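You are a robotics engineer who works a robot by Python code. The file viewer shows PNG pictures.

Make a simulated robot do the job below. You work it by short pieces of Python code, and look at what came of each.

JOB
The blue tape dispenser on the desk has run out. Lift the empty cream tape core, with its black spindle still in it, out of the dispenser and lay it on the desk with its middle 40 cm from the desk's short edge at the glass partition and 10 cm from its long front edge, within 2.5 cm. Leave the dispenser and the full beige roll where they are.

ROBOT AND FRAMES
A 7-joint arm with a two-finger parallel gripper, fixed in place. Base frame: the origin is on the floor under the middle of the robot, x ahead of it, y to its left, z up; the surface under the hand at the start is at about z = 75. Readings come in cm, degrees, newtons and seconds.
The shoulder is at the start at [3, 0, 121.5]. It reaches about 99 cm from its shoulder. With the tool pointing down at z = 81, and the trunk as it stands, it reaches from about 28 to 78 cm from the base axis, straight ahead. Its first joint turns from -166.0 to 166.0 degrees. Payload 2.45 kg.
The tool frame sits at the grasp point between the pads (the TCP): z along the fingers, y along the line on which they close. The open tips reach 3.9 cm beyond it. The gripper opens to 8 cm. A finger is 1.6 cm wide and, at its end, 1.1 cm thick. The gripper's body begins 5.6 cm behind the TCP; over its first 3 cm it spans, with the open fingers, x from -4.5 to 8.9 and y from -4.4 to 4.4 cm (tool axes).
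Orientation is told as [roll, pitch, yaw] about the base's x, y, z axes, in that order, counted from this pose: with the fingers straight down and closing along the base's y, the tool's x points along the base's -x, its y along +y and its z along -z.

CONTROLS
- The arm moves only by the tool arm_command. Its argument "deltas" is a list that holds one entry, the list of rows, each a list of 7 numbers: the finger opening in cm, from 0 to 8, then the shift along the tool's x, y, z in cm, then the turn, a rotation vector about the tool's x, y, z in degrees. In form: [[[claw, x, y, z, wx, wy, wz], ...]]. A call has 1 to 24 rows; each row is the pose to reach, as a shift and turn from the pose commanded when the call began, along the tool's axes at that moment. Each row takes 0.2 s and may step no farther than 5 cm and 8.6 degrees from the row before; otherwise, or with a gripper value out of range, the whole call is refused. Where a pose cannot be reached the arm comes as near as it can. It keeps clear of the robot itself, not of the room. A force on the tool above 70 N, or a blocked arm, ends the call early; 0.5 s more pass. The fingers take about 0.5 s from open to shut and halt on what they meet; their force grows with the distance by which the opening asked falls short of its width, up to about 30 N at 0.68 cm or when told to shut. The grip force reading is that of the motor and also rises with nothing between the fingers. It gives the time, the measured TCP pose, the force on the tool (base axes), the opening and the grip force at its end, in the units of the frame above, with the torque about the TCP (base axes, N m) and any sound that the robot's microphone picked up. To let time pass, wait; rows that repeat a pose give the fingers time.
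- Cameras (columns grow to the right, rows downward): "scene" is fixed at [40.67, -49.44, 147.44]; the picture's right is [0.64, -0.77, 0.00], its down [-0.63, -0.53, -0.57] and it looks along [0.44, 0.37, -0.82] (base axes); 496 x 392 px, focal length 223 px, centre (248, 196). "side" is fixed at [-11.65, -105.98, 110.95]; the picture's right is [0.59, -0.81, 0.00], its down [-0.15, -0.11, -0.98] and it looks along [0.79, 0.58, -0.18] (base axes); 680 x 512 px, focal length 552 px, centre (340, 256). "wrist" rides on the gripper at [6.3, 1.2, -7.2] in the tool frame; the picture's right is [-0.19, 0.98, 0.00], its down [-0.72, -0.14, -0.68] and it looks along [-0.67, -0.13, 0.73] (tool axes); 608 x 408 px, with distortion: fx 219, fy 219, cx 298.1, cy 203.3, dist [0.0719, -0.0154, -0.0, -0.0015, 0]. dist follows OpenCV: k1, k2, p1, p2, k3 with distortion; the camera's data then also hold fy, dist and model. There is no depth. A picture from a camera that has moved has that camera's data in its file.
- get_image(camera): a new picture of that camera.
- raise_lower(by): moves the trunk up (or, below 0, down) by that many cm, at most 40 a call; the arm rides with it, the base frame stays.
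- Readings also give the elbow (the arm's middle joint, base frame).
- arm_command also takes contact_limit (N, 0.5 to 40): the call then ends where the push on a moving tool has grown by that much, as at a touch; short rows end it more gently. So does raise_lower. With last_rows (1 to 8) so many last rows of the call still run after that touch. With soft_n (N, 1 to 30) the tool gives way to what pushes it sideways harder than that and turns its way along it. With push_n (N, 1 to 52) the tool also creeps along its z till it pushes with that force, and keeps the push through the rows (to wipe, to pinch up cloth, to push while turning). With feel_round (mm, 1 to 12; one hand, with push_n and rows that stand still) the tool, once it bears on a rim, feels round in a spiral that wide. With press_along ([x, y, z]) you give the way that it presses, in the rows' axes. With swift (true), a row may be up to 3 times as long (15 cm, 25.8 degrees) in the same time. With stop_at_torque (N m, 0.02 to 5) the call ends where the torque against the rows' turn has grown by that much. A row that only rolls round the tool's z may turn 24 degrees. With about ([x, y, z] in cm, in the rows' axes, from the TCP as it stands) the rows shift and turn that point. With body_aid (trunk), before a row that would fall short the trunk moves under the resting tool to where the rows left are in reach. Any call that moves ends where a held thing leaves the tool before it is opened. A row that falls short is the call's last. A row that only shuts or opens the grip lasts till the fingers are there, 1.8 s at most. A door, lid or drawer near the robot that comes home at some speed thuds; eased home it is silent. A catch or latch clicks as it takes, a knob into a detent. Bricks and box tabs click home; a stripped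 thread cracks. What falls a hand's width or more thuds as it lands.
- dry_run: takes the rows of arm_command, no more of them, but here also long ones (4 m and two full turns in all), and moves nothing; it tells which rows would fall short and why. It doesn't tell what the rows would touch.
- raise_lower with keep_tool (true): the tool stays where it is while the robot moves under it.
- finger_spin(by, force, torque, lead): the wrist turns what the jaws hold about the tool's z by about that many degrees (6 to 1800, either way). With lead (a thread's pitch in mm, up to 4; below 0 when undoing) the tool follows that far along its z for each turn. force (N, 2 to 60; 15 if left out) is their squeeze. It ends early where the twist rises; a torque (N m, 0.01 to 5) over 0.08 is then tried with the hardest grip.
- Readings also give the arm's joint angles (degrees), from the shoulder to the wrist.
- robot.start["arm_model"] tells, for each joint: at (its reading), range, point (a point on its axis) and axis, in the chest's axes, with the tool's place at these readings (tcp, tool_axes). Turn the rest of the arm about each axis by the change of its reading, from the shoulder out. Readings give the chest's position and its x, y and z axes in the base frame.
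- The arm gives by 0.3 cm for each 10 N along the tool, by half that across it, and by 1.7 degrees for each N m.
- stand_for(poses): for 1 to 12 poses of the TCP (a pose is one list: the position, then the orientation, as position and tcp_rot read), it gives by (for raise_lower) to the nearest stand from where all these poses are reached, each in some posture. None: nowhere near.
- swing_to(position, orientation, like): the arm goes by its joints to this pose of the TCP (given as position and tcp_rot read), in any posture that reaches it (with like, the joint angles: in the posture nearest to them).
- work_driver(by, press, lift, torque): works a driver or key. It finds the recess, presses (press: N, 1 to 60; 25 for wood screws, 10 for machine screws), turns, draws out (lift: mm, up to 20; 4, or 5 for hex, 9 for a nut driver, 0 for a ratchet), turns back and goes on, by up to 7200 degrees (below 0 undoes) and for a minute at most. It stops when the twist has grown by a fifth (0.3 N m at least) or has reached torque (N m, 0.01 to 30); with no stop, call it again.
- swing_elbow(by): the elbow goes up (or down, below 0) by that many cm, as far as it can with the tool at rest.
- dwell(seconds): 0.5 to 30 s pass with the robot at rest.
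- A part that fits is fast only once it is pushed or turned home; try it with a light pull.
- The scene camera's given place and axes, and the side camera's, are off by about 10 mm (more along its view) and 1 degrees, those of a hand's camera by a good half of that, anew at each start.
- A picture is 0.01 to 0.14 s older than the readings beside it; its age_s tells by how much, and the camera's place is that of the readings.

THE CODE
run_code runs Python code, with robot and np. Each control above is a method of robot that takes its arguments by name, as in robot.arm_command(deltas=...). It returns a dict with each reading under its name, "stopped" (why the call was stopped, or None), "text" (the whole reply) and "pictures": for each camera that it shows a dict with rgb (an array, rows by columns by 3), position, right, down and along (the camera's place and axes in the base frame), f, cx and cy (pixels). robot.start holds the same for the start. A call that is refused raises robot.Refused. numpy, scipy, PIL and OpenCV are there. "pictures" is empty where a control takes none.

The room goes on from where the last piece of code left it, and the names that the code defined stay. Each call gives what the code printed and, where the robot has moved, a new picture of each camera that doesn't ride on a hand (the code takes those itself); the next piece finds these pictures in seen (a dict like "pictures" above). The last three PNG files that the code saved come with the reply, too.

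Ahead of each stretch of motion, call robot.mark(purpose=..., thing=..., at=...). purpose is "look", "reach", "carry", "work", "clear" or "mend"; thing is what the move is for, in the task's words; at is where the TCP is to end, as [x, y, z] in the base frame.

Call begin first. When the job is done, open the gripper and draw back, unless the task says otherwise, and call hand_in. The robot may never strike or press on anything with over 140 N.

Request:
begin()

```text
The code runs in /workdir/runs/start0.
t: 0.0
position: [59.15, 0.73, 100.77]
tcp_rot: [0.0, 0.0, 0.1]
contact_force: [0.2, 0.5, -0.8]
ft_torque: [-0.02, -0.03, -0.02]
opening: 7.99
grasp_force: 0.0
joint angles: [-2.7, 42.6, -2.7, 100.3, 3.0, 37.1, -1.7]
elbow: [33.06, 1.07, 148.43]
trunk travel left (down, up): [-24.3, 29.7]
chest position: [-0.04, 0.09, 121.5]
chest axes: [[1.0, 0.0, -0.0003], [0.0, 1.0, 0.0], [0.0003, 0.0, 1.0]]
at 0 s; pictures: scene, side
```

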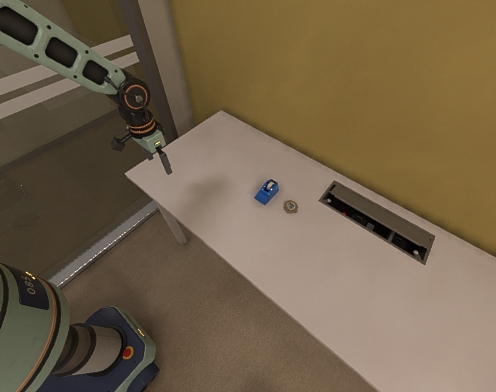

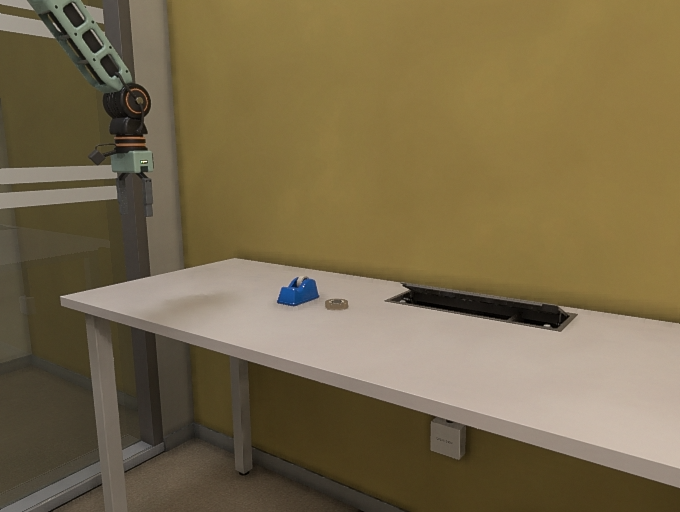

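```python
from PIL import Image
import cv2
S=robot.start
print(S.keys())
for k,v in S['pictures'].items():
    print(k,{a:b for a,b in v.items() if a!='rgb'})
print(S['arm_model'])
w=robot.get_image(camera='wrist')
print(w['text'])
pw=w['pictures']['wrist']
print({a:b for a,b in pw.items() if a!='rgb'})
def save(a,name,box=None,s=1):
    im=Image.fromarray(np.asarray(a).astype(np.uint8))
    if box: im=im.crop(box)
    im=im.resize((int(im.width*s),int(im.height*s)),Image.BICUBIC)
    im.save(name)
save(pw['rgb'],'w0.png',None,2)
save(S['pictures']['scene']['rgb'],'sc0.png',(240,165,310,225),14)
save(S['pictures']['side']['rgb'],'si0.png',(265,262,360,322),11)
```

```text
dict_keys(['stopped', 'text', 't', 'position', 'tcp_rot', 'contact_force', 'ft_torque', 'opening', 'grasp_force', 'joint angles', 'elbow', 'trunk travel left (down, up)', 'chest position', 'chest axes', 'pictures', 'arm_model'])
scene {'position': array([ 40.67, -49.44, 147.44]), 'right': array([ 0.6413, -0.7673,  0.    ]), 'down': array([-0.6301, -0.5266, -0.5706]), 'along': array([ 0.4378,  0.3659, -0.8212]), 'f': 223.1, 'cx': 248.0, 'cy': 196.0, 'age_s': 0.051}
wrist {'position': array([ 52.77,   1.99, 108.03]), 'right': array([0.1934, 0.9811, 0.0014]), 'down': array([ 0.718 , -0.1424,  0.6813]), 'along': array([ 0.6687, -0.1307, -0.732 ]), 'f': 219.0, 'cx': 298.1, 'cy': 203.3, 'fy': 219.0, 'dist': array([ 0.0719, -0.0154, -0.    , -0.0015,  0.    ]), 'model': 'radial', 'age_s': 0.042}
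side {'position': array([ -11.65, -105.98,  110.95]), 'right': array([ 0.5918, -0.8061,  0.    ]), 'down': array([-0.149 , -0.1094, -0.9828]), 'along': array([ 0.7922,  0.5816, -0.1848]), 'f': 552.2, 'cx': 340.0, 'cy': 256.0, 'age_s': 0.048}
{'at': [-2.66, 42.62, -2.66, 100.35, 2.99, 37.1, -1.68], 'range': [[-164.0, 164.0], [-84.0, 118.0], [-147.0, 147.0], [2.0, 147.0], [-164.0, 164.0], [-115.0, 115.0], [-172.0, 172.0]], 'point': [[2.96, 0.0, -17.28], [2.96, 0.0, 0.03], [11.19, 0.38, 8.99], [33.29, 1.22, 27.21], [43.68, 1.13, 20.04], [59.03, 0.67, -0.26], [59.04, 0.67, -7.26]], 'axis': [[0.0003, 0.0, -1.0], [-0.0465, 0.9989, 0.0], [0.6761, 0.0315, 0.7361], [-0.0123, 0.9994, -0.0314], [0.6033, -0.0177, -0.7974], [0.0294, 0.9996, 0.0], [0.0003, 0.0, -1.0]], 'slides': [False, False, False, False, False, False, False], 'tcp': [59.04, 0.68, -20.62], 'tool_axes': [[-1.0, 0.0001, -0.0003], [0.0001, 1.0, 0.0], [0.0003, 0.0, -1.0]]}
taken
{'position': array([ 52.77,   1.99, 108.03]), 'right': array([0.1934, 0.9811, 0.0014]), 'down': array([ 0.718 , -0.1424,  0.6813]), 'along': array([ 0.6687, -0.1307, -0.732 ]), 'f': 219.0, 'cx': 298.1, 'cy': 203.3, 'fy': 219.0, 'dist': array([ 0.0719, -0.0154, -0.    , -0.0015,  0.    ]), 'model': 'radial', 'age_s': 0.042}
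at 0 s; pictures: w0.png, sc0.png, si0.png
```

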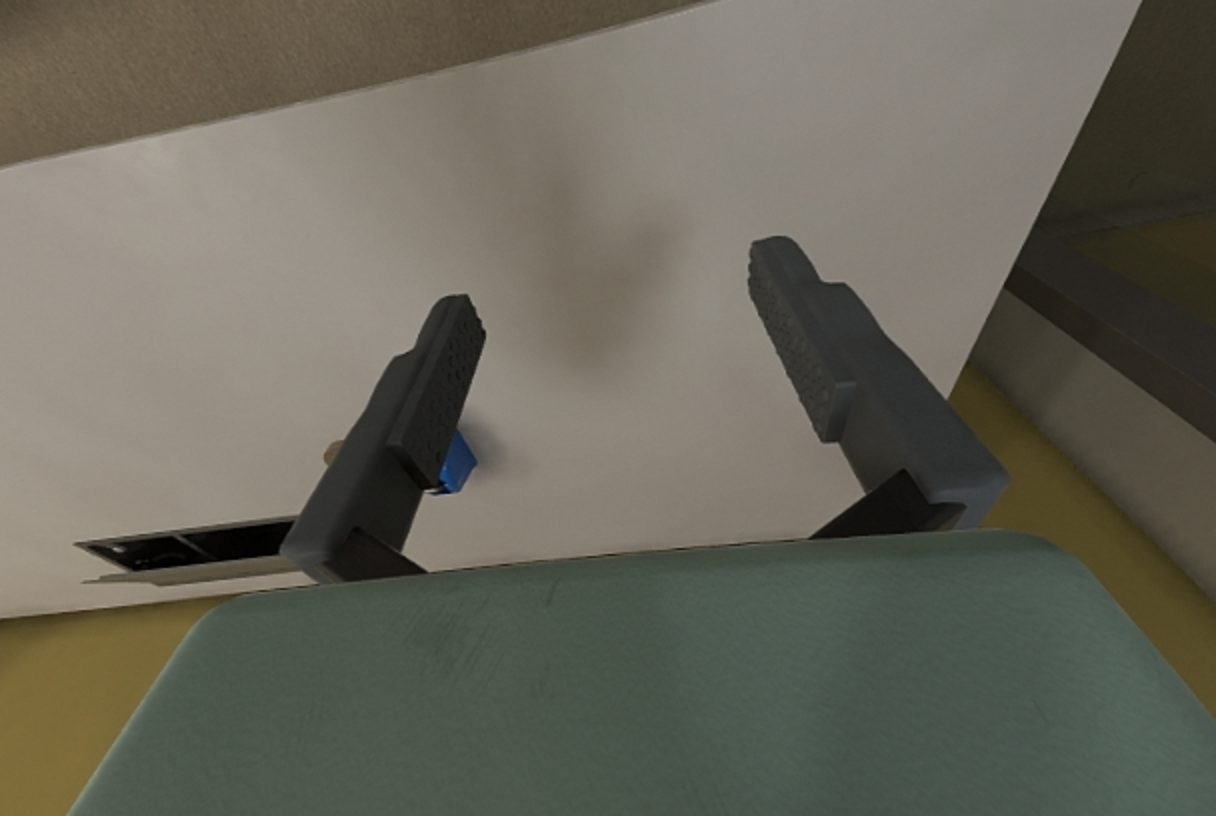

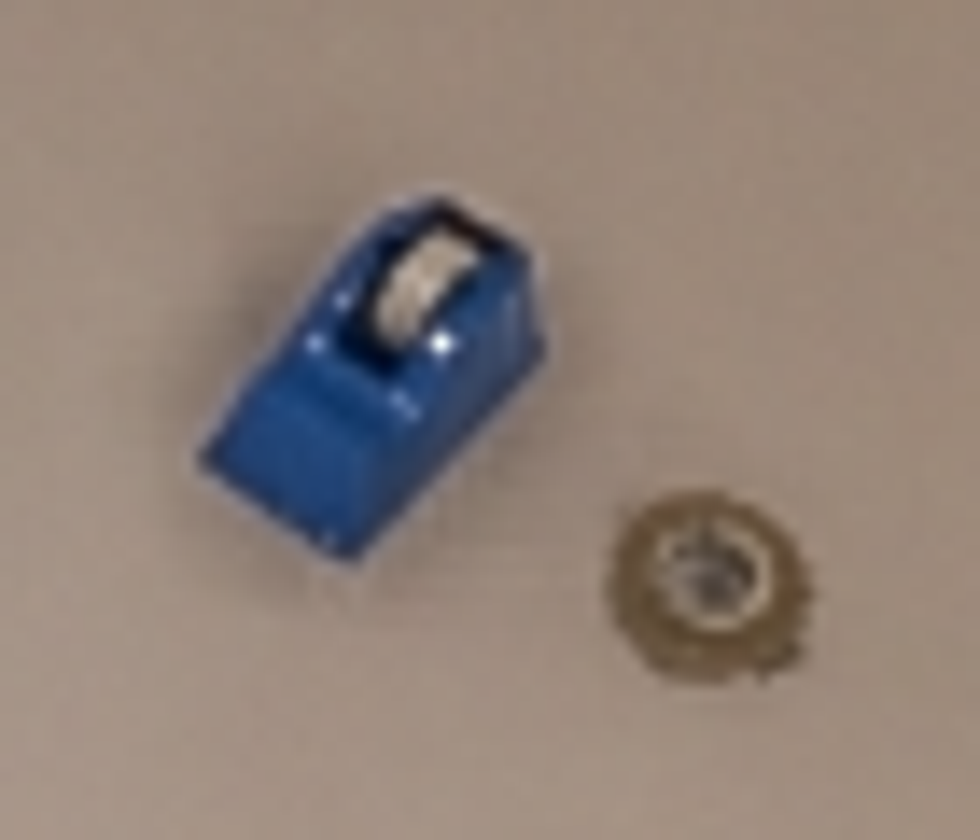

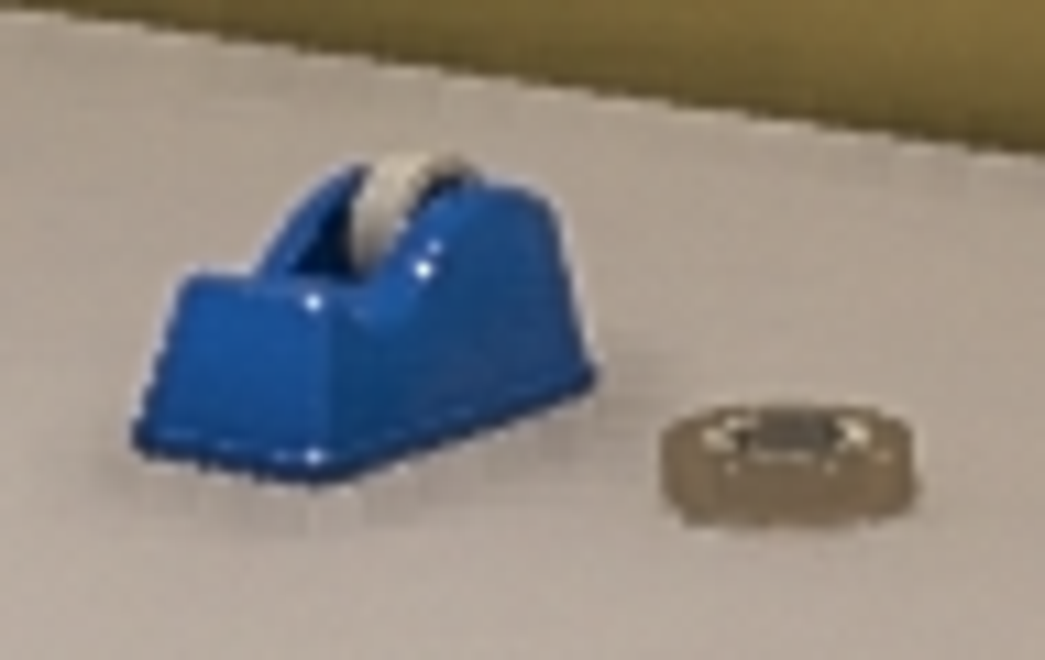

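```python
P0=S['pictures']
def ray(c,u,v):
    if 'dist' in c:
        K=np.array([[c['f'],0,c['cx']],[0,c['fy'],c['cy']],[0,0,1]])
        p=cv2.undistortPointsIter(np.array([[[u,v]]],float),K,np.array(c['dist'],float),None,None,(3,100,1e-9))[0,0]
    else: p=[(u-c['cx'])/c['f'],(v-c['cy'])/c['f']]
    d=c['along']+p[0]*c['right']+p[1]*c['down']
    return np.array(c['position']),d/np.linalg.norm(d)
def onz(c,u,v,z):
    o,d=ray(c,u,v); return o+d*(z-o[2])/d[2]
def proj(c,p):
    q=np.array(p,float)-c['position']; x=q@c['right']/(q@c['along']); y=q@c['down']/(q@c['along'])
    if 'dist' in c:
        k1,k2,p1,p2,k3=c['dist']; r=x*x+y*y; g=1+k1*r+k2*r*r+k3*r**3
        x,y=x*g+2*p1*x*y+p2*(r+2*x*x), y*g+p1*(r+2*y*y)+2*p2*x*y
    return np.array([c['cx']+c['f']*x,c['cy']+c['f']*y])
def tri(*rs):
    A=np.zeros((3,3));b=np.zeros(3)
    for o,d in rs:
        M=np.eye(3)-np.outer(d,d);A+=M;b+=M@o
    p=np.linalg.solve(A,b)
    return p,[round(float(np.linalg.norm(np.cross(p-o,d))),2) for o,d in rs]
sc,si=P0['scene'],P0['side']
np.set_printoptions(precision=2,suppress=True)
print('core top',tri(ray(sc,240+430/14,165+270/14),ray(si,265+415/11,262+165/11)))
print('front left corner',tri(ray(sc,125,173.5),ray(si,61,296)))
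print('back left corner',tri(ray(sc,221.5,110.5),ray(si,236,258)))
print('disp corner near-right',tri(ray(sc,240+350/14,165+565/14),ray(si,265+320/11,262+485/11)))
print('disp corner near-left',tri(ray(sc,240+197/14,165+462/14),ray(si,265+133/11,262+450/11)))
print('disp corner far-right',tri(ray(sc,240+548/14,165+350/14),ray(si,265+598/11,262+385/11)))
print('roll',tri(ray(sc,240+712/14,165+572/14),ray(si,265+788/11,262+432/11)))
for u,v in [(0,168),(300,102),(720,0),(1141,0),(1040,215),(950,398)]:
    print(onz(pw,u/2,v/2,75))
for u,v in [(125,173.5),(378,391),(221.5,110.5),(495,257)]:
    print('sc',onz(sc,u,v,75))
for u,v in [(61,296),(679,470),(236,258),(679,322)]:
    print('si',onz(si,u,v,75))
save(sc['rgb'],'a.png',None,2.5);save(si['rgb'],'b.png',None,2)
```

```text
core top (array([ 85.26, -23.56,  82.  ]), [0.31, 0.31])
front left corner (array([54.71, 29.43, 75.73]), [0.23, 0.23])
back left corner (array([111.78,  27.63,  76.69]), [0.41, 0.41])
disp corner near-right (array([ 79.5 , -25.74,  76.6 ]), [0.33, 0.33])
disp corner near-left (array([ 79.55, -20.45,  76.47]), [0.35, 0.35])
disp corner far-right (array([ 88.71, -25.73,  76.72]), [0.36, 0.36])
roll (array([ 84.88, -33.66,  77.77]), [0.42, 0.42])
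[ 54.78 -37.57  75.  ]
[ 54.72 -16.6   75.  ]
[54.9   8.44 75.  ]
[59.66 30.22 75.  ]
[70.95 30.37 75.  ]
[88.56 30.32 75.  ]
sc [54.69 30.44 75.  ]
sc [ 54.98 -79.16  75.  ]
sc [113.18  29.77  75.  ]
sc [112.98 -95.96  75.  ]
si [56.1  31.78 75.  ]
si [  58.12 -103.16   75.  ]
si [118.17  33.92  75.  ]
si [123.66 -97.22  75.  ]
at 0 s; pictures: a.png, b.png
```

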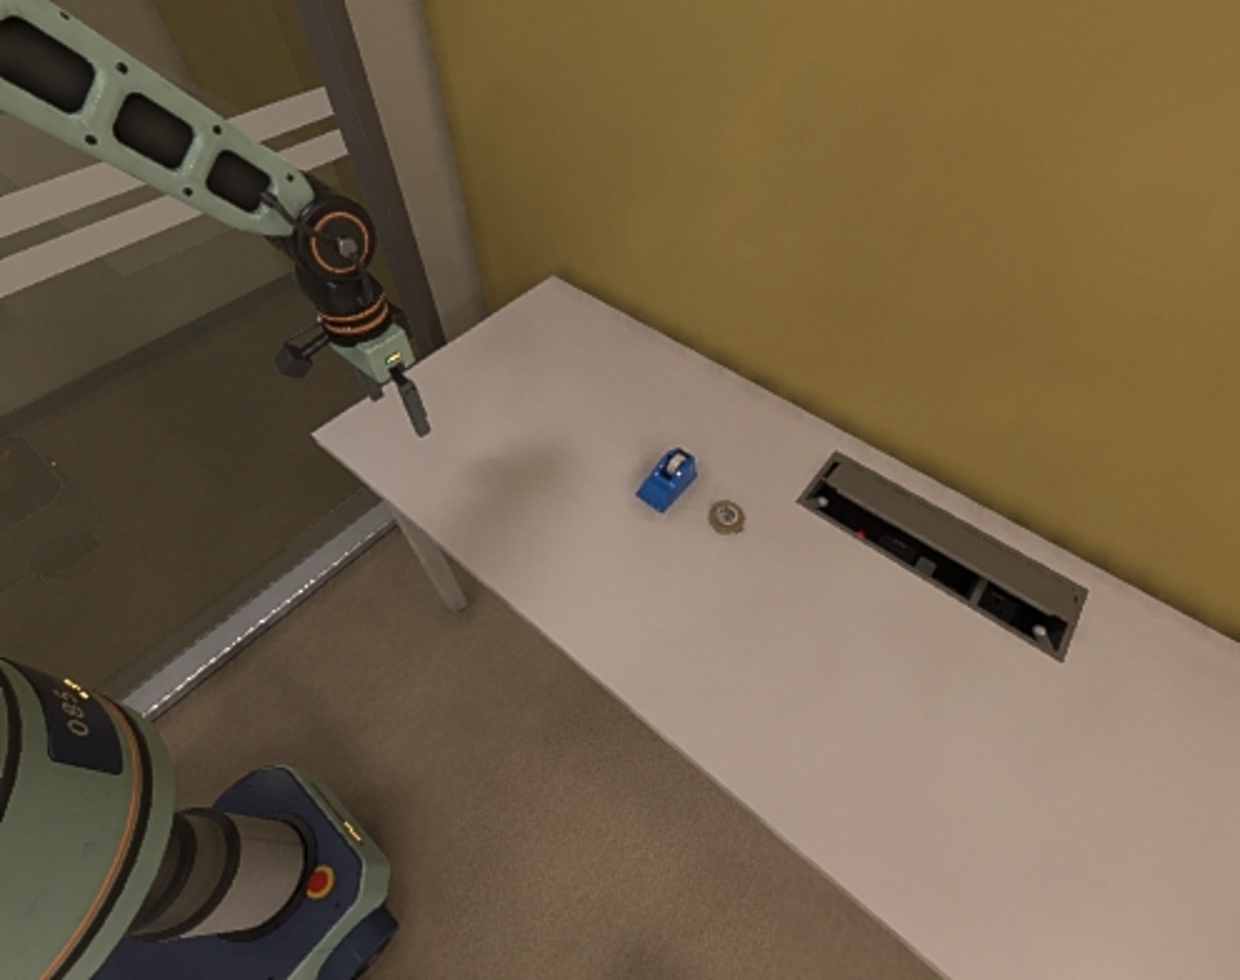

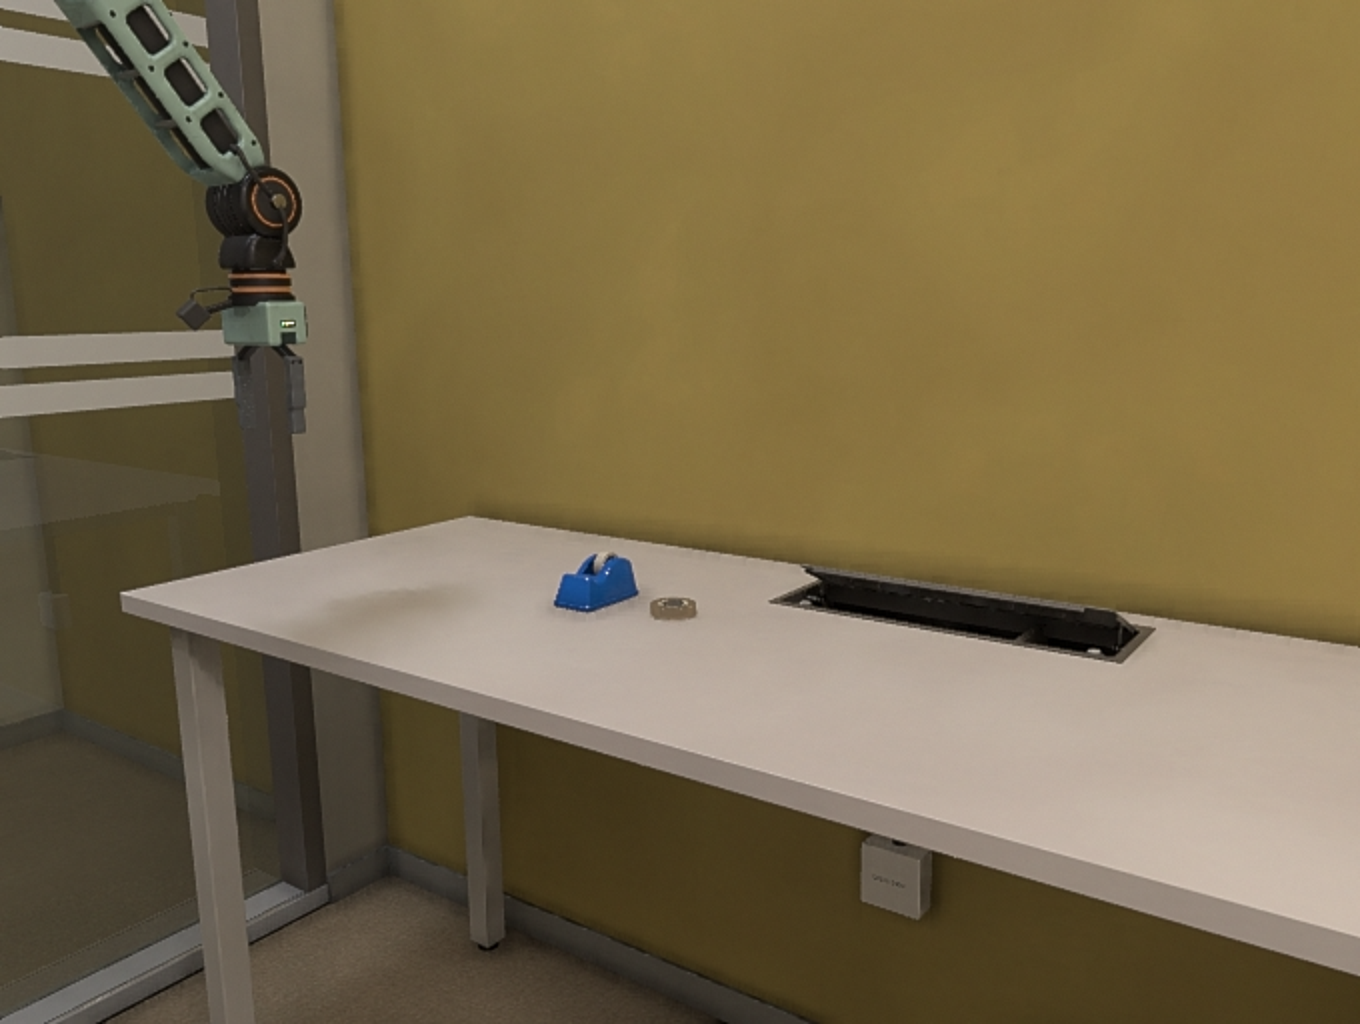

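```python
from scipy.spatial.transform import Rotation as Rot, Slerp
R0=np.diag([-1.,1,-1])
def Rof(rpy): return Rot.from_euler('xyz',rpy,degrees=True).as_matrix()@R0
for n,(u,v) in dict(nr=(350,565),nl=(197,462),fr=(548,350)).items():
    print(n,onz(sc,240+u/14,165+v/14,75.1))
print('core',onz(sc,240+430/14,165+270/14,80.5))
for lean in (15,20,25,30,35,40):
    R=Rof([0,-lean,0]); p=np.array([86.3,-23,80])-3.9*R[:,2]
    r=robot.stand_for(poses=[list(map(float,p))+[0,-lean,0]])
    print(lean,p,r['text'])
def enh(a,box,s,name,g=0.7):
    im=np.asarray(a)[box[1]:box[3],box[0]:box[2]].astype(np.float32)/255
    im=cv2.resize(im,None,fx=s,fy=s,interpolation=cv2.INTER_LANCZOS4).clip(0,1)**g
    Image.fromarray((im*255).astype(np.uint8)).save(name)
enh(si['rgb'],(274,270,324,310),22,'a.png')
enh(sc['rgb'],(250,174,284,208),28,'b.png')
enh(pw['rgb'],(130,100,510,300),3.5,'c.png',0.55)
```

```text
nr [ 80.06 -25.02  75.1 ]
nl [ 80.03 -19.65  75.1 ]
fr [ 89.53 -24.94  75.1 ]
core [ 86.03 -22.75  80.5 ]
15 [ 85.29 -23.    83.77] by: None
20 [ 84.97 -23.    83.66] by: None
25 [ 84.65 -23.    83.53] by: None
30 [ 84.35 -23.    83.38] by: None
35 [ 84.06 -23.    83.19] by: -20.0
40 [ 83.79 -23.    82.99] by: -20.0
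at 0 s; pictures: scene, side, a.png, b.png, c.png
```

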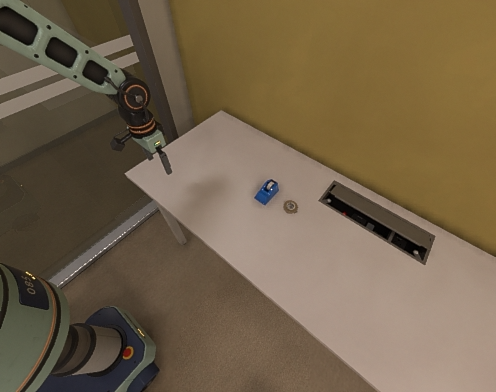

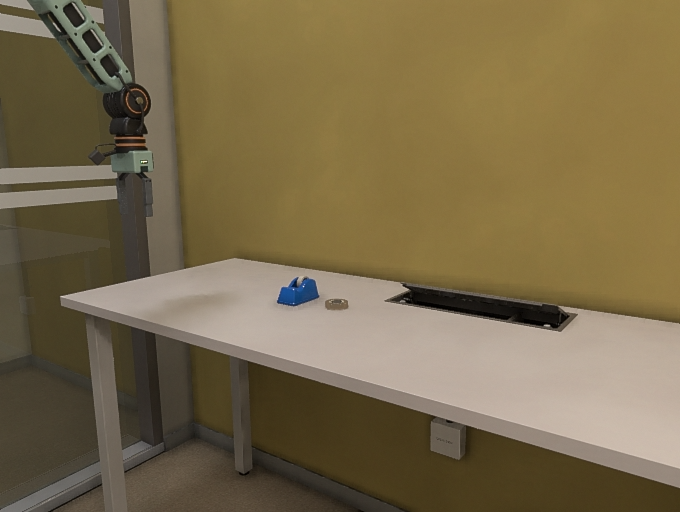

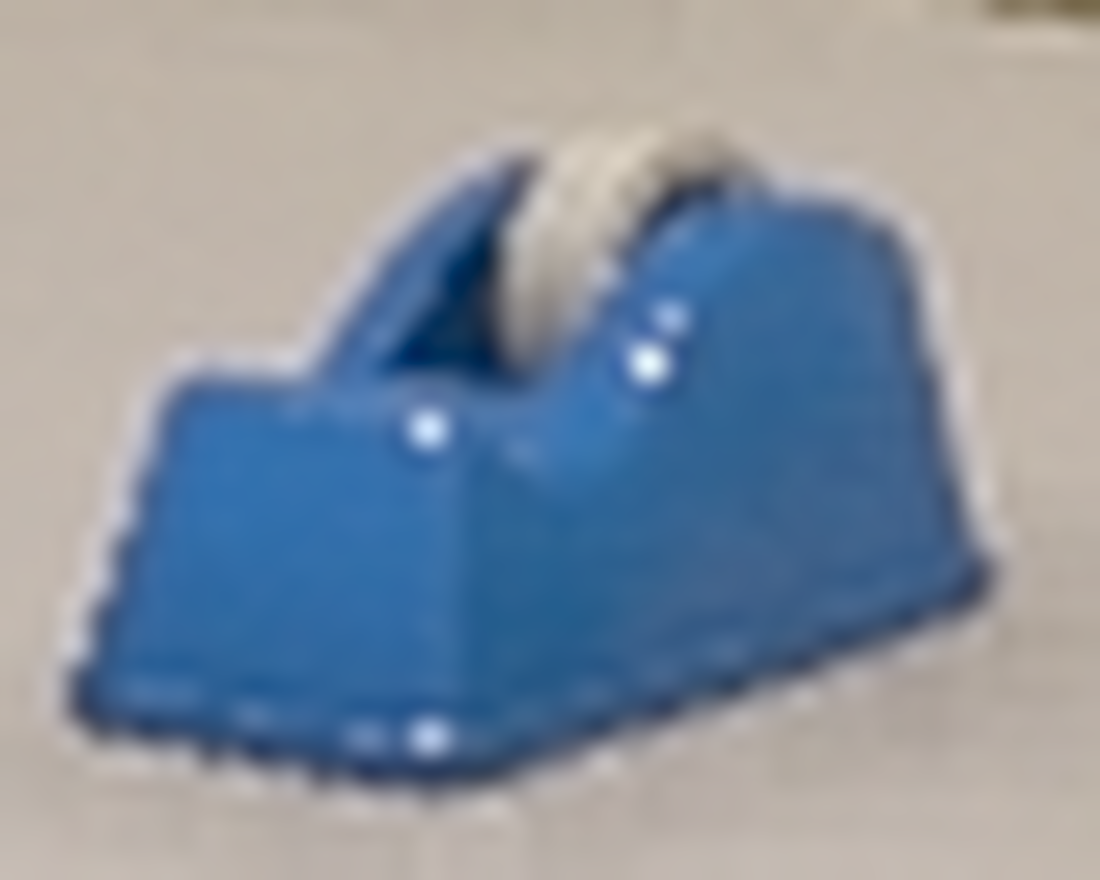

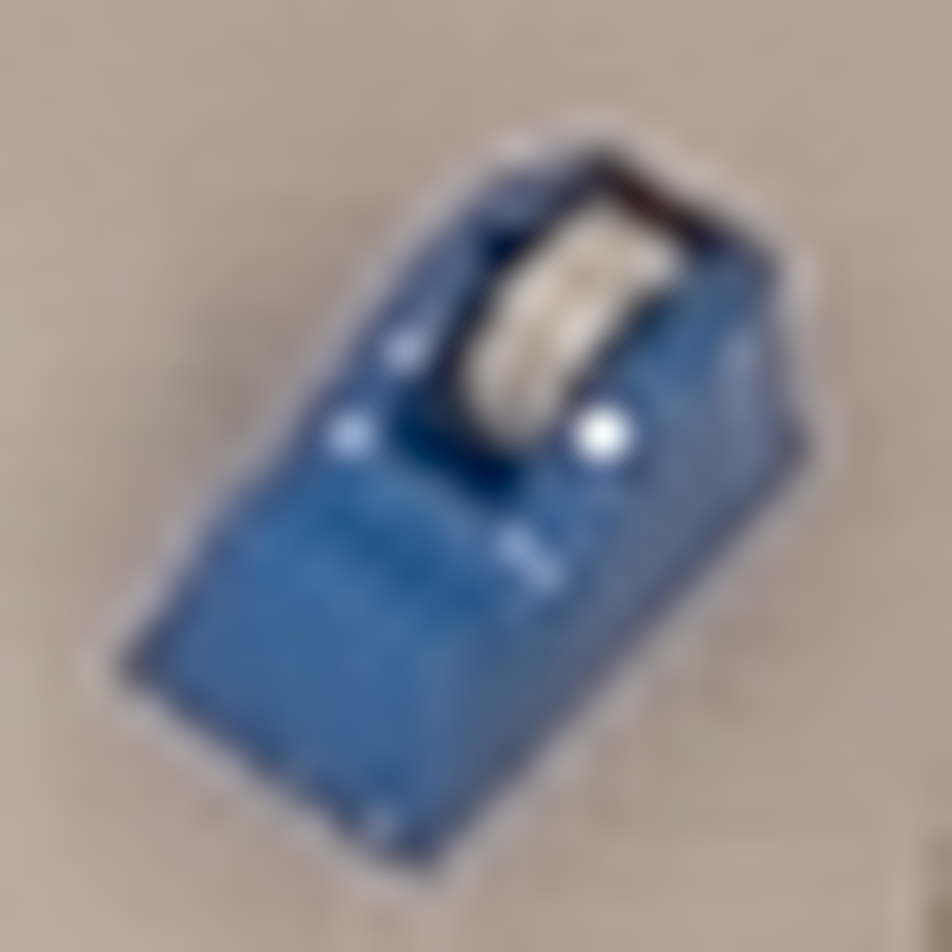

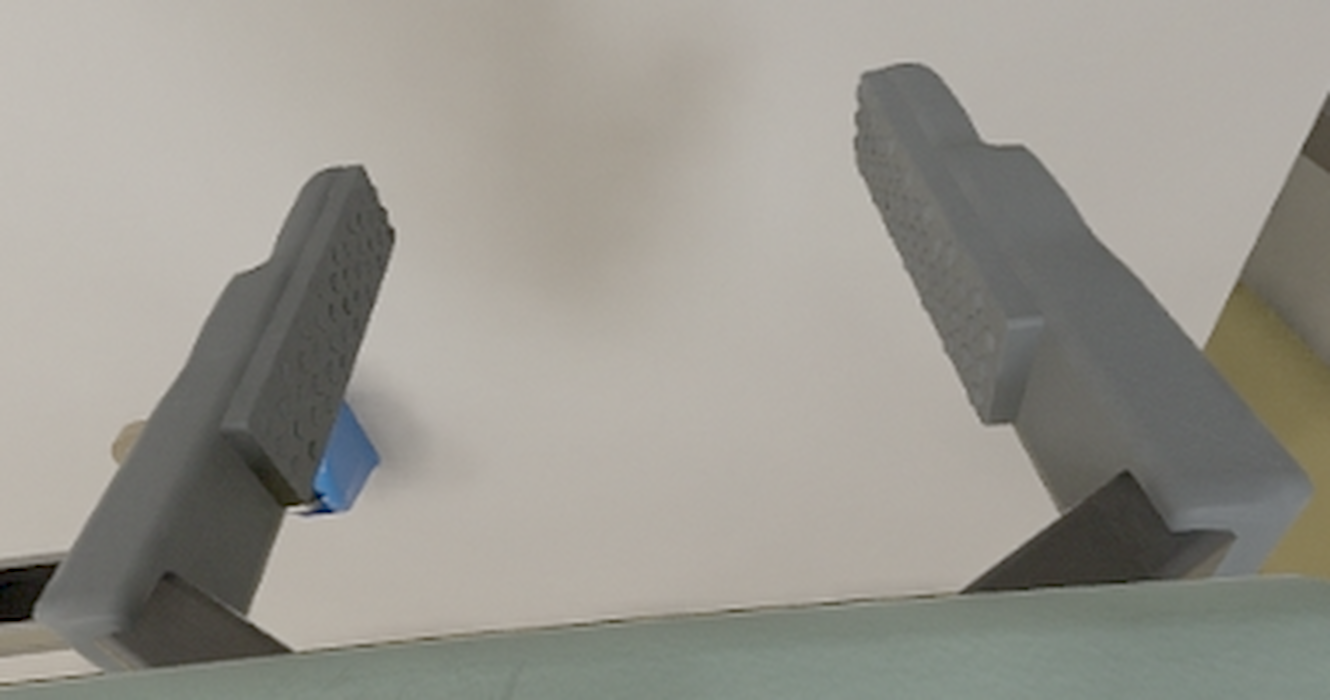

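```python
from scipy.optimize import least_squares
def adj(c,x):
    c=dict(c);Q=Rot.from_rotvec(np.radians(x[3:6])).as_matrix()
    c['position']=c['position']+x[:3]
    for k in('right','down','along'): c[k]=Q@c[k]
    return c
pts=[((54.75,30.3,75),(60.5,296)),((113.1,30.0,75),(235.5,258)),((80.06,-25.02,75.1),(265+320/11-.5,262+485/11-.5)),((80.03,-19.65,75.1),(265+133/11-.5,262+450/11-.5)),((89.53,-24.94,75.1),(265+598/11-.5,262+385/11-.5))]
def res(x):
    c=adj(si,x)
    r=[proj(c,p)-np.array(uv) for p,uv in pts]
    r.append([(onz(c,679,470,75)[0]-54.9)*2])
    return np.concatenate(r+[x])
x=least_squares(res,np.zeros(6)).x;print(x,res(x)); si2=adj(si,x)
def ony(c,u,v,y):
    o,d=ray(c,u,v); return o+d*(y-o[1])/d[1]
yc=-22.35
f=lambda u,v:(274+u/22-.5,270+v/22-.5)
print('near cheek inner');
for uv in [(540,380),(600,295),(650,240),(700,200),(740,182),(790,190)]: print(ony(si2,*f(*uv),yc-1.1))
print('far cheek inner');
for uv in [(385,370),(440,285),(490,220),(535,160)]: print(ony(si2,*f(*uv),yc+1.1))
print('core far edge')
for uv in [(505,360),(495,280),(515,205),(560,145),(610,128)]: print(ony(si2,*f(*uv),yc+.6))
print('core near edge')
for uv in [(620,210),(660,150),(700,132),(740,150),(770,185)]: print(ony(si2,*f(*uv),yc-.6))
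cur=dict(p=np.array(S['position']),R=Rof(S['tcp_rot']),g=8.0)
def row(p,R,g):
    return [float(g)]+list(map(float,cur['R'].T@(p-cur['p'])))+list(map(float,Rot.from_matrix(cur['R'].T@R).as_rotvec(degrees=True)))
for lean in (30,35,40,45):
    R=Rof([0,-lean,0]); p=np.array([86.0,-22.4,80])-3.9*R[:,2]
    print(lean,robot.dry_run(deltas=[[row(p,R,3)]])['text'])
```

```text
[ 0.34 -0.3  -0.7   0.47  0.78  0.16] [ 0.43 -0.23 -0.87 -0.32  0.15  0.34 -0.25  0.01  0.42  0.26 -0.01  0.34
 -0.3  -0.7   0.47  0.78  0.16]
near cheek inner
[ 83.55 -23.45  78.66]
[ 84.56 -23.45  79.38]
[ 85.41 -23.45  79.81]
[ 86.25 -23.45  80.09]
[ 86.93 -23.45  80.15]
[ 87.77 -23.45  79.9 ]
far cheek inner
[ 83.55 -21.25  78.47]
[ 84.48 -21.25  79.21]
[ 85.33 -21.25  79.77]
[ 86.1  -21.25  80.28]
core far edge
[ 84.93 -21.75  78.35]
[ 84.81 -21.75  79.27]
[ 85.17 -21.75  80.03]
[ 85.94 -21.75  80.54]
[ 86.78 -21.75  80.57]
core near edge
[ 85.51 -22.95  80.06]
[ 86.2  -22.95  80.59]
[ 86.87 -22.95  80.66]
[ 87.54 -22.95  80.33]
[ 88.03 -22.95  79.84]
30 every row is in reach
35 every row is in reach
40 every row is in reach
45 every row is in reach
at 0 s; pictures: scene, side
```

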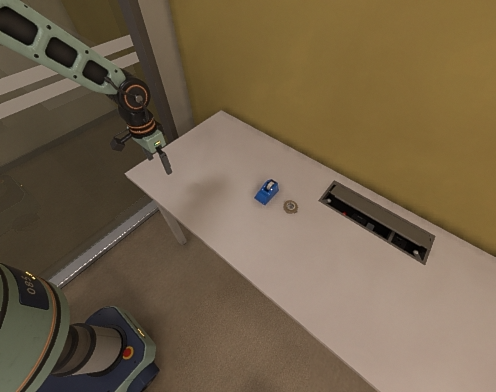

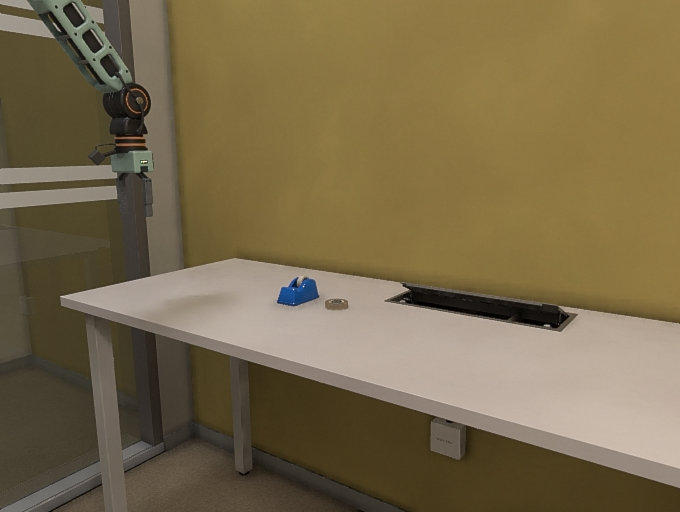

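```python
def short(r):
    print({k:r.get(k) for k in('stopped','t','position','tcp_rot','contact_force','ft_torque','opening','grasp_force','joint angles','chest position')})
def path(p,rpy,g=None,n=None,step=3.0,ease=True):
    p=np.array(p,float);R=Rof(rpy);g=cur['g'] if g is None else g
    rv=Rot.from_matrix(cur['R'].T@R).as_rotvec()
    if n is None: n=max(2,int(np.ceil(max(np.linalg.norm(p-cur['p'])/step,np.degrees(np.linalg.norm(rv))/5))))
    rows=[]
    for i in range(1,n+1):
        t=i/n; s=(0.5*t+0.5*t*t*(3-2*t)) if ease else t
        rows.append(row(cur['p']+s*(p-cur['p']),cur['R']@Rot.from_rotvec(s*rv).as_matrix(),cur['g']+t*(g-cur['g'])))
    return rows,p,R,g
def go(p,rpy,g=None,n=None,step=3.0,ease=True,**kw):
    rows,p,R,g=path(p,rpy,g,n,step,ease)
    r=robot.arm_command(deltas=[rows],**kw)
    if r['stopped']: cur.update(p=np.array(r['position']),R=Rof(r['tcp_rot']),g=g)
    else: cur.update(p=p,R=R,g=g)
    print(r['text']);return r
def wrist(): return robot.get_image(camera='wrist')['pictures']['wrist']
robot.mark(purpose='reach',thing='empty cream tape core',at=[84.1,-22.4,83.8])
r=robot.raise_lower(by=-12);short(r)
cur.update(p=np.array(r['position']),R=Rof(r['tcp_rot']))
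r1=go([79,-15.5,88],[0,-23,0],3.0)
w1=wrist()
save(w1['rgb'],'a.png',None,2)
u,v=proj(w1,[85.5,-22.4,78.5]).astype(int);print(u,v)
enh(w1['rgb'],(u-50,v-45,u+50,v+35),12,'b.png')
```

```text
{'stopped': None, 't': 2.2, 'position': [59.15, 0.73, 88.77], 'tcp_rot': [0.0, 0.0, 0.1], 'contact_force': [-0.5, 0.0, -0.2], 'ft_torque': [0.02, 0.01, 0.01], 'opening': 7.99, 'grasp_force': 0.1, 'joint angles': [-2.6, 42.6, -2.5, 100.3, 2.8, 37.1, -1.5], 'chest position': [-0.02, -0.0, 109.44]}
t: 4.5
position: [78.98, -15.59, 87.94]
tcp_rot: [0.1, -22.9, 0.1]
contact_force: [0.5, -0.2, -0.5]
ft_torque: [0.04, 0.01, -0.02]
opening: 2.99
grasp_force: 0.1
joint angles: [14.9, 60.8, 3.7, 65.8, 4.3, 31.2, -17.1]
elbow: [39.09, -9.33, 125.7]
joints allow a turn about the tool's z of: [220.0, -190.0]
trunk travel left (down, up): [-12.3, 41.7]
chest position: [-0.04, 0.01, 109.43]
chest axes: [[1.0, 0.0, -0.0003], [0.0, 1.0, -0.0002], [0.0003, 0.0002, 1.0]]
229 144
at 4 s; pictures: scene, side, a.png, b.png
```

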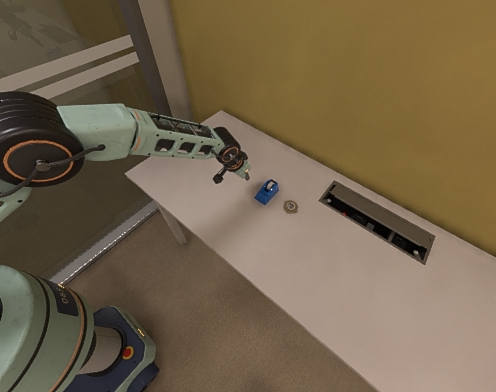

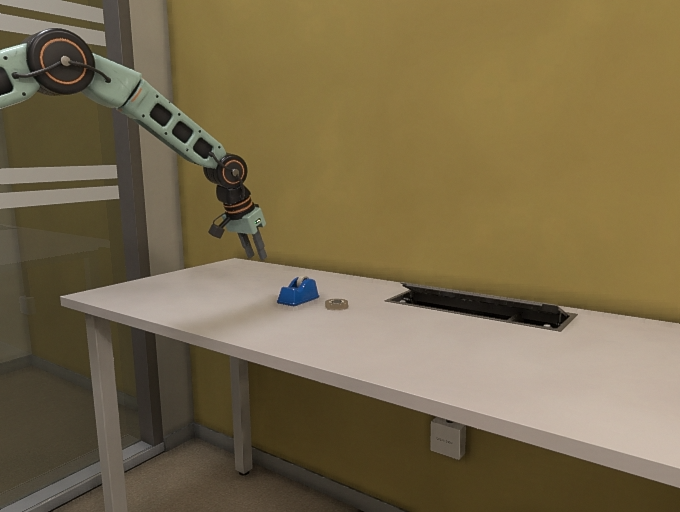

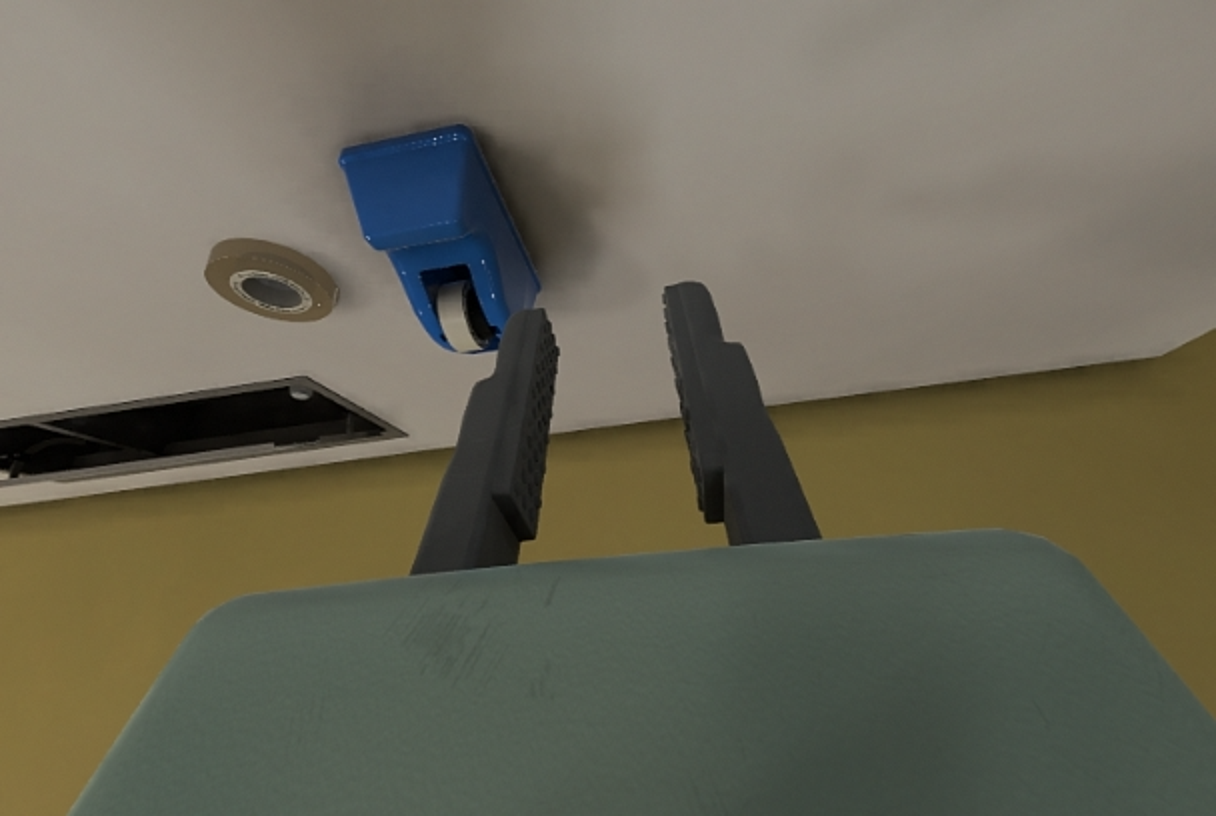

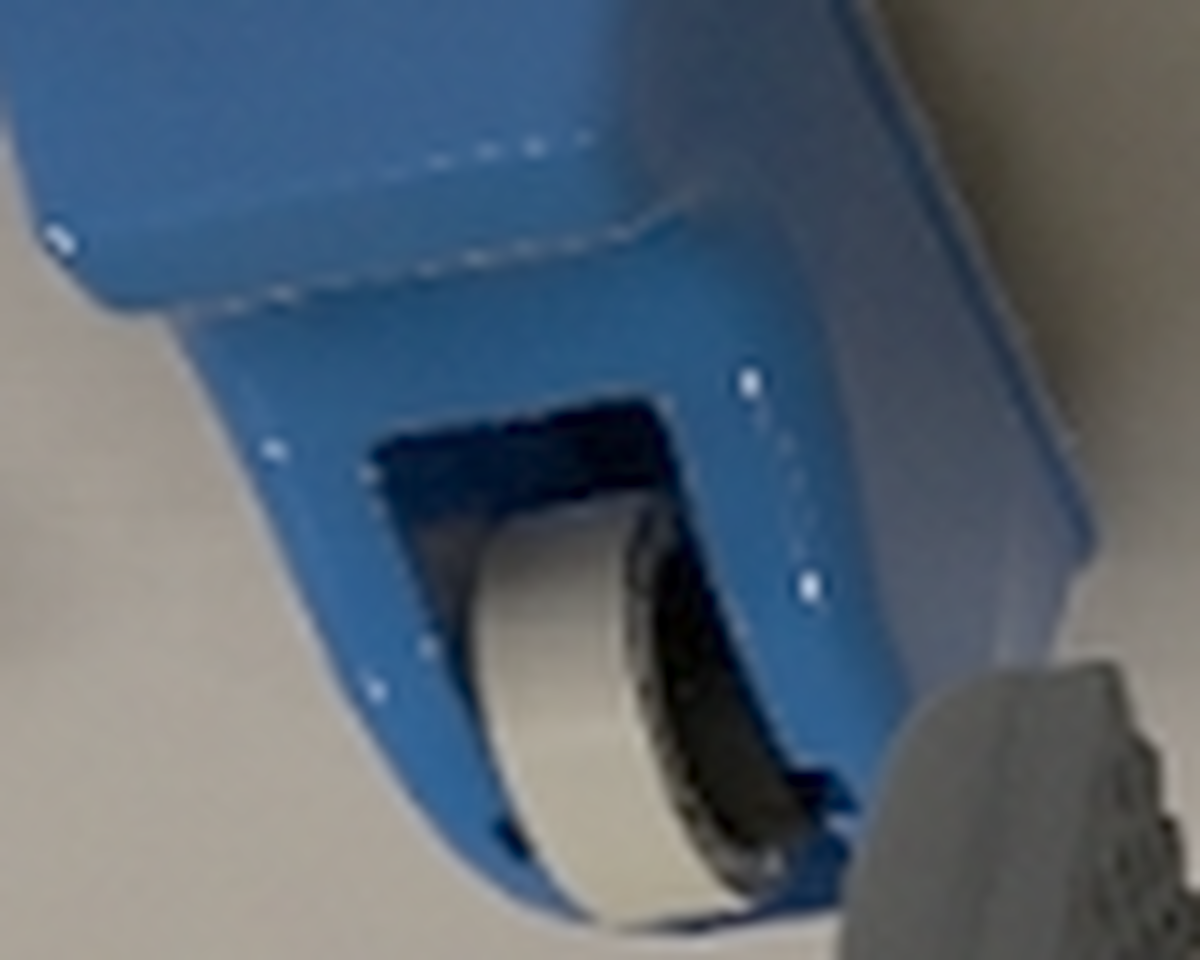

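```python
def wavg(n=8,cam='wrist'):
    L=[robot.get_image(camera=cam)['pictures'][cam] for _ in range(n)]
    c=dict(L[-1]);c['rgb']=np.mean([l['rgb'].astype(np.float32) for l in L],0);return c
w1=wavg()
print(w1['position'])
def grid(c,box,s,name,g=0.6,pts=(),lines=(),stp=10):
    im=np.asarray(c['rgb'])[box[1]:box[3],box[0]:box[2]].astype(np.float32)/255
    im=(cv2.resize(im,None,fx=s,fy=s,interpolation=cv2.INTER_CUBIC).clip(0,1)**g*255).astype(np.uint8).copy()
    T=lambda u,v:(int(round((u-box[0]+.5)*s)),int(round((v-box[1]+.5)*s)))
    for u in range(-(-box[0]//stp)*stp,box[2],stp):
        cv2.putText(im,str(u),(T(u,0)[0]-14,14),0,.45,(255,255,0),1)
        for v in range(-(-box[1]//stp)*stp,box[3],stp): cv2.circle(im,T(u,v),1,(255,255,0),-1)
    for v in range(-(-box[1]//stp)*stp,box[3],stp): cv2.putText(im,str(v),(0,T(0,v)[1]+5),0,.45,(255,255,0),1)
    for p in pts: cv2.circle(im,T(*proj(c,p)),3,(255,0,0),-1)
    for L in lines: cv2.polylines(im,[np.array([T(*proj(c,p)) for p in L],np.int32)],False,(255,40,40),1,cv2.LINE_AA)
    Image.fromarray(im).save(name)
def fingers(r,tip=3.9,g=None):
    R=Rof(r['tcp_rot']);p=np.array(r['position']);g=r['opening'] if g is None else g
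    return [[p+R@np.array(q) for q in [(.8,s*g/2,0),(.8,s*g/2,tip),(.8,s*(g/2+1.1),tip),(.8,s*g/2,tip),(-.8,s*g/2,tip),(-.8,s*g/2,0)]] for s in(-1,1)]
grid(w1,(160,52,290,186),8,'a.png')
grid(w1,(225,125,390,280),7,'b.png',0.45,lines=fingers(r1))
grid(pw,(180,105,440,255),5,'c.png',0.5,lines=fingers(S))
```

```text
[ 70.4  -14.31  92.28]
at 4 s; pictures: a.png, b.png, c.png
```

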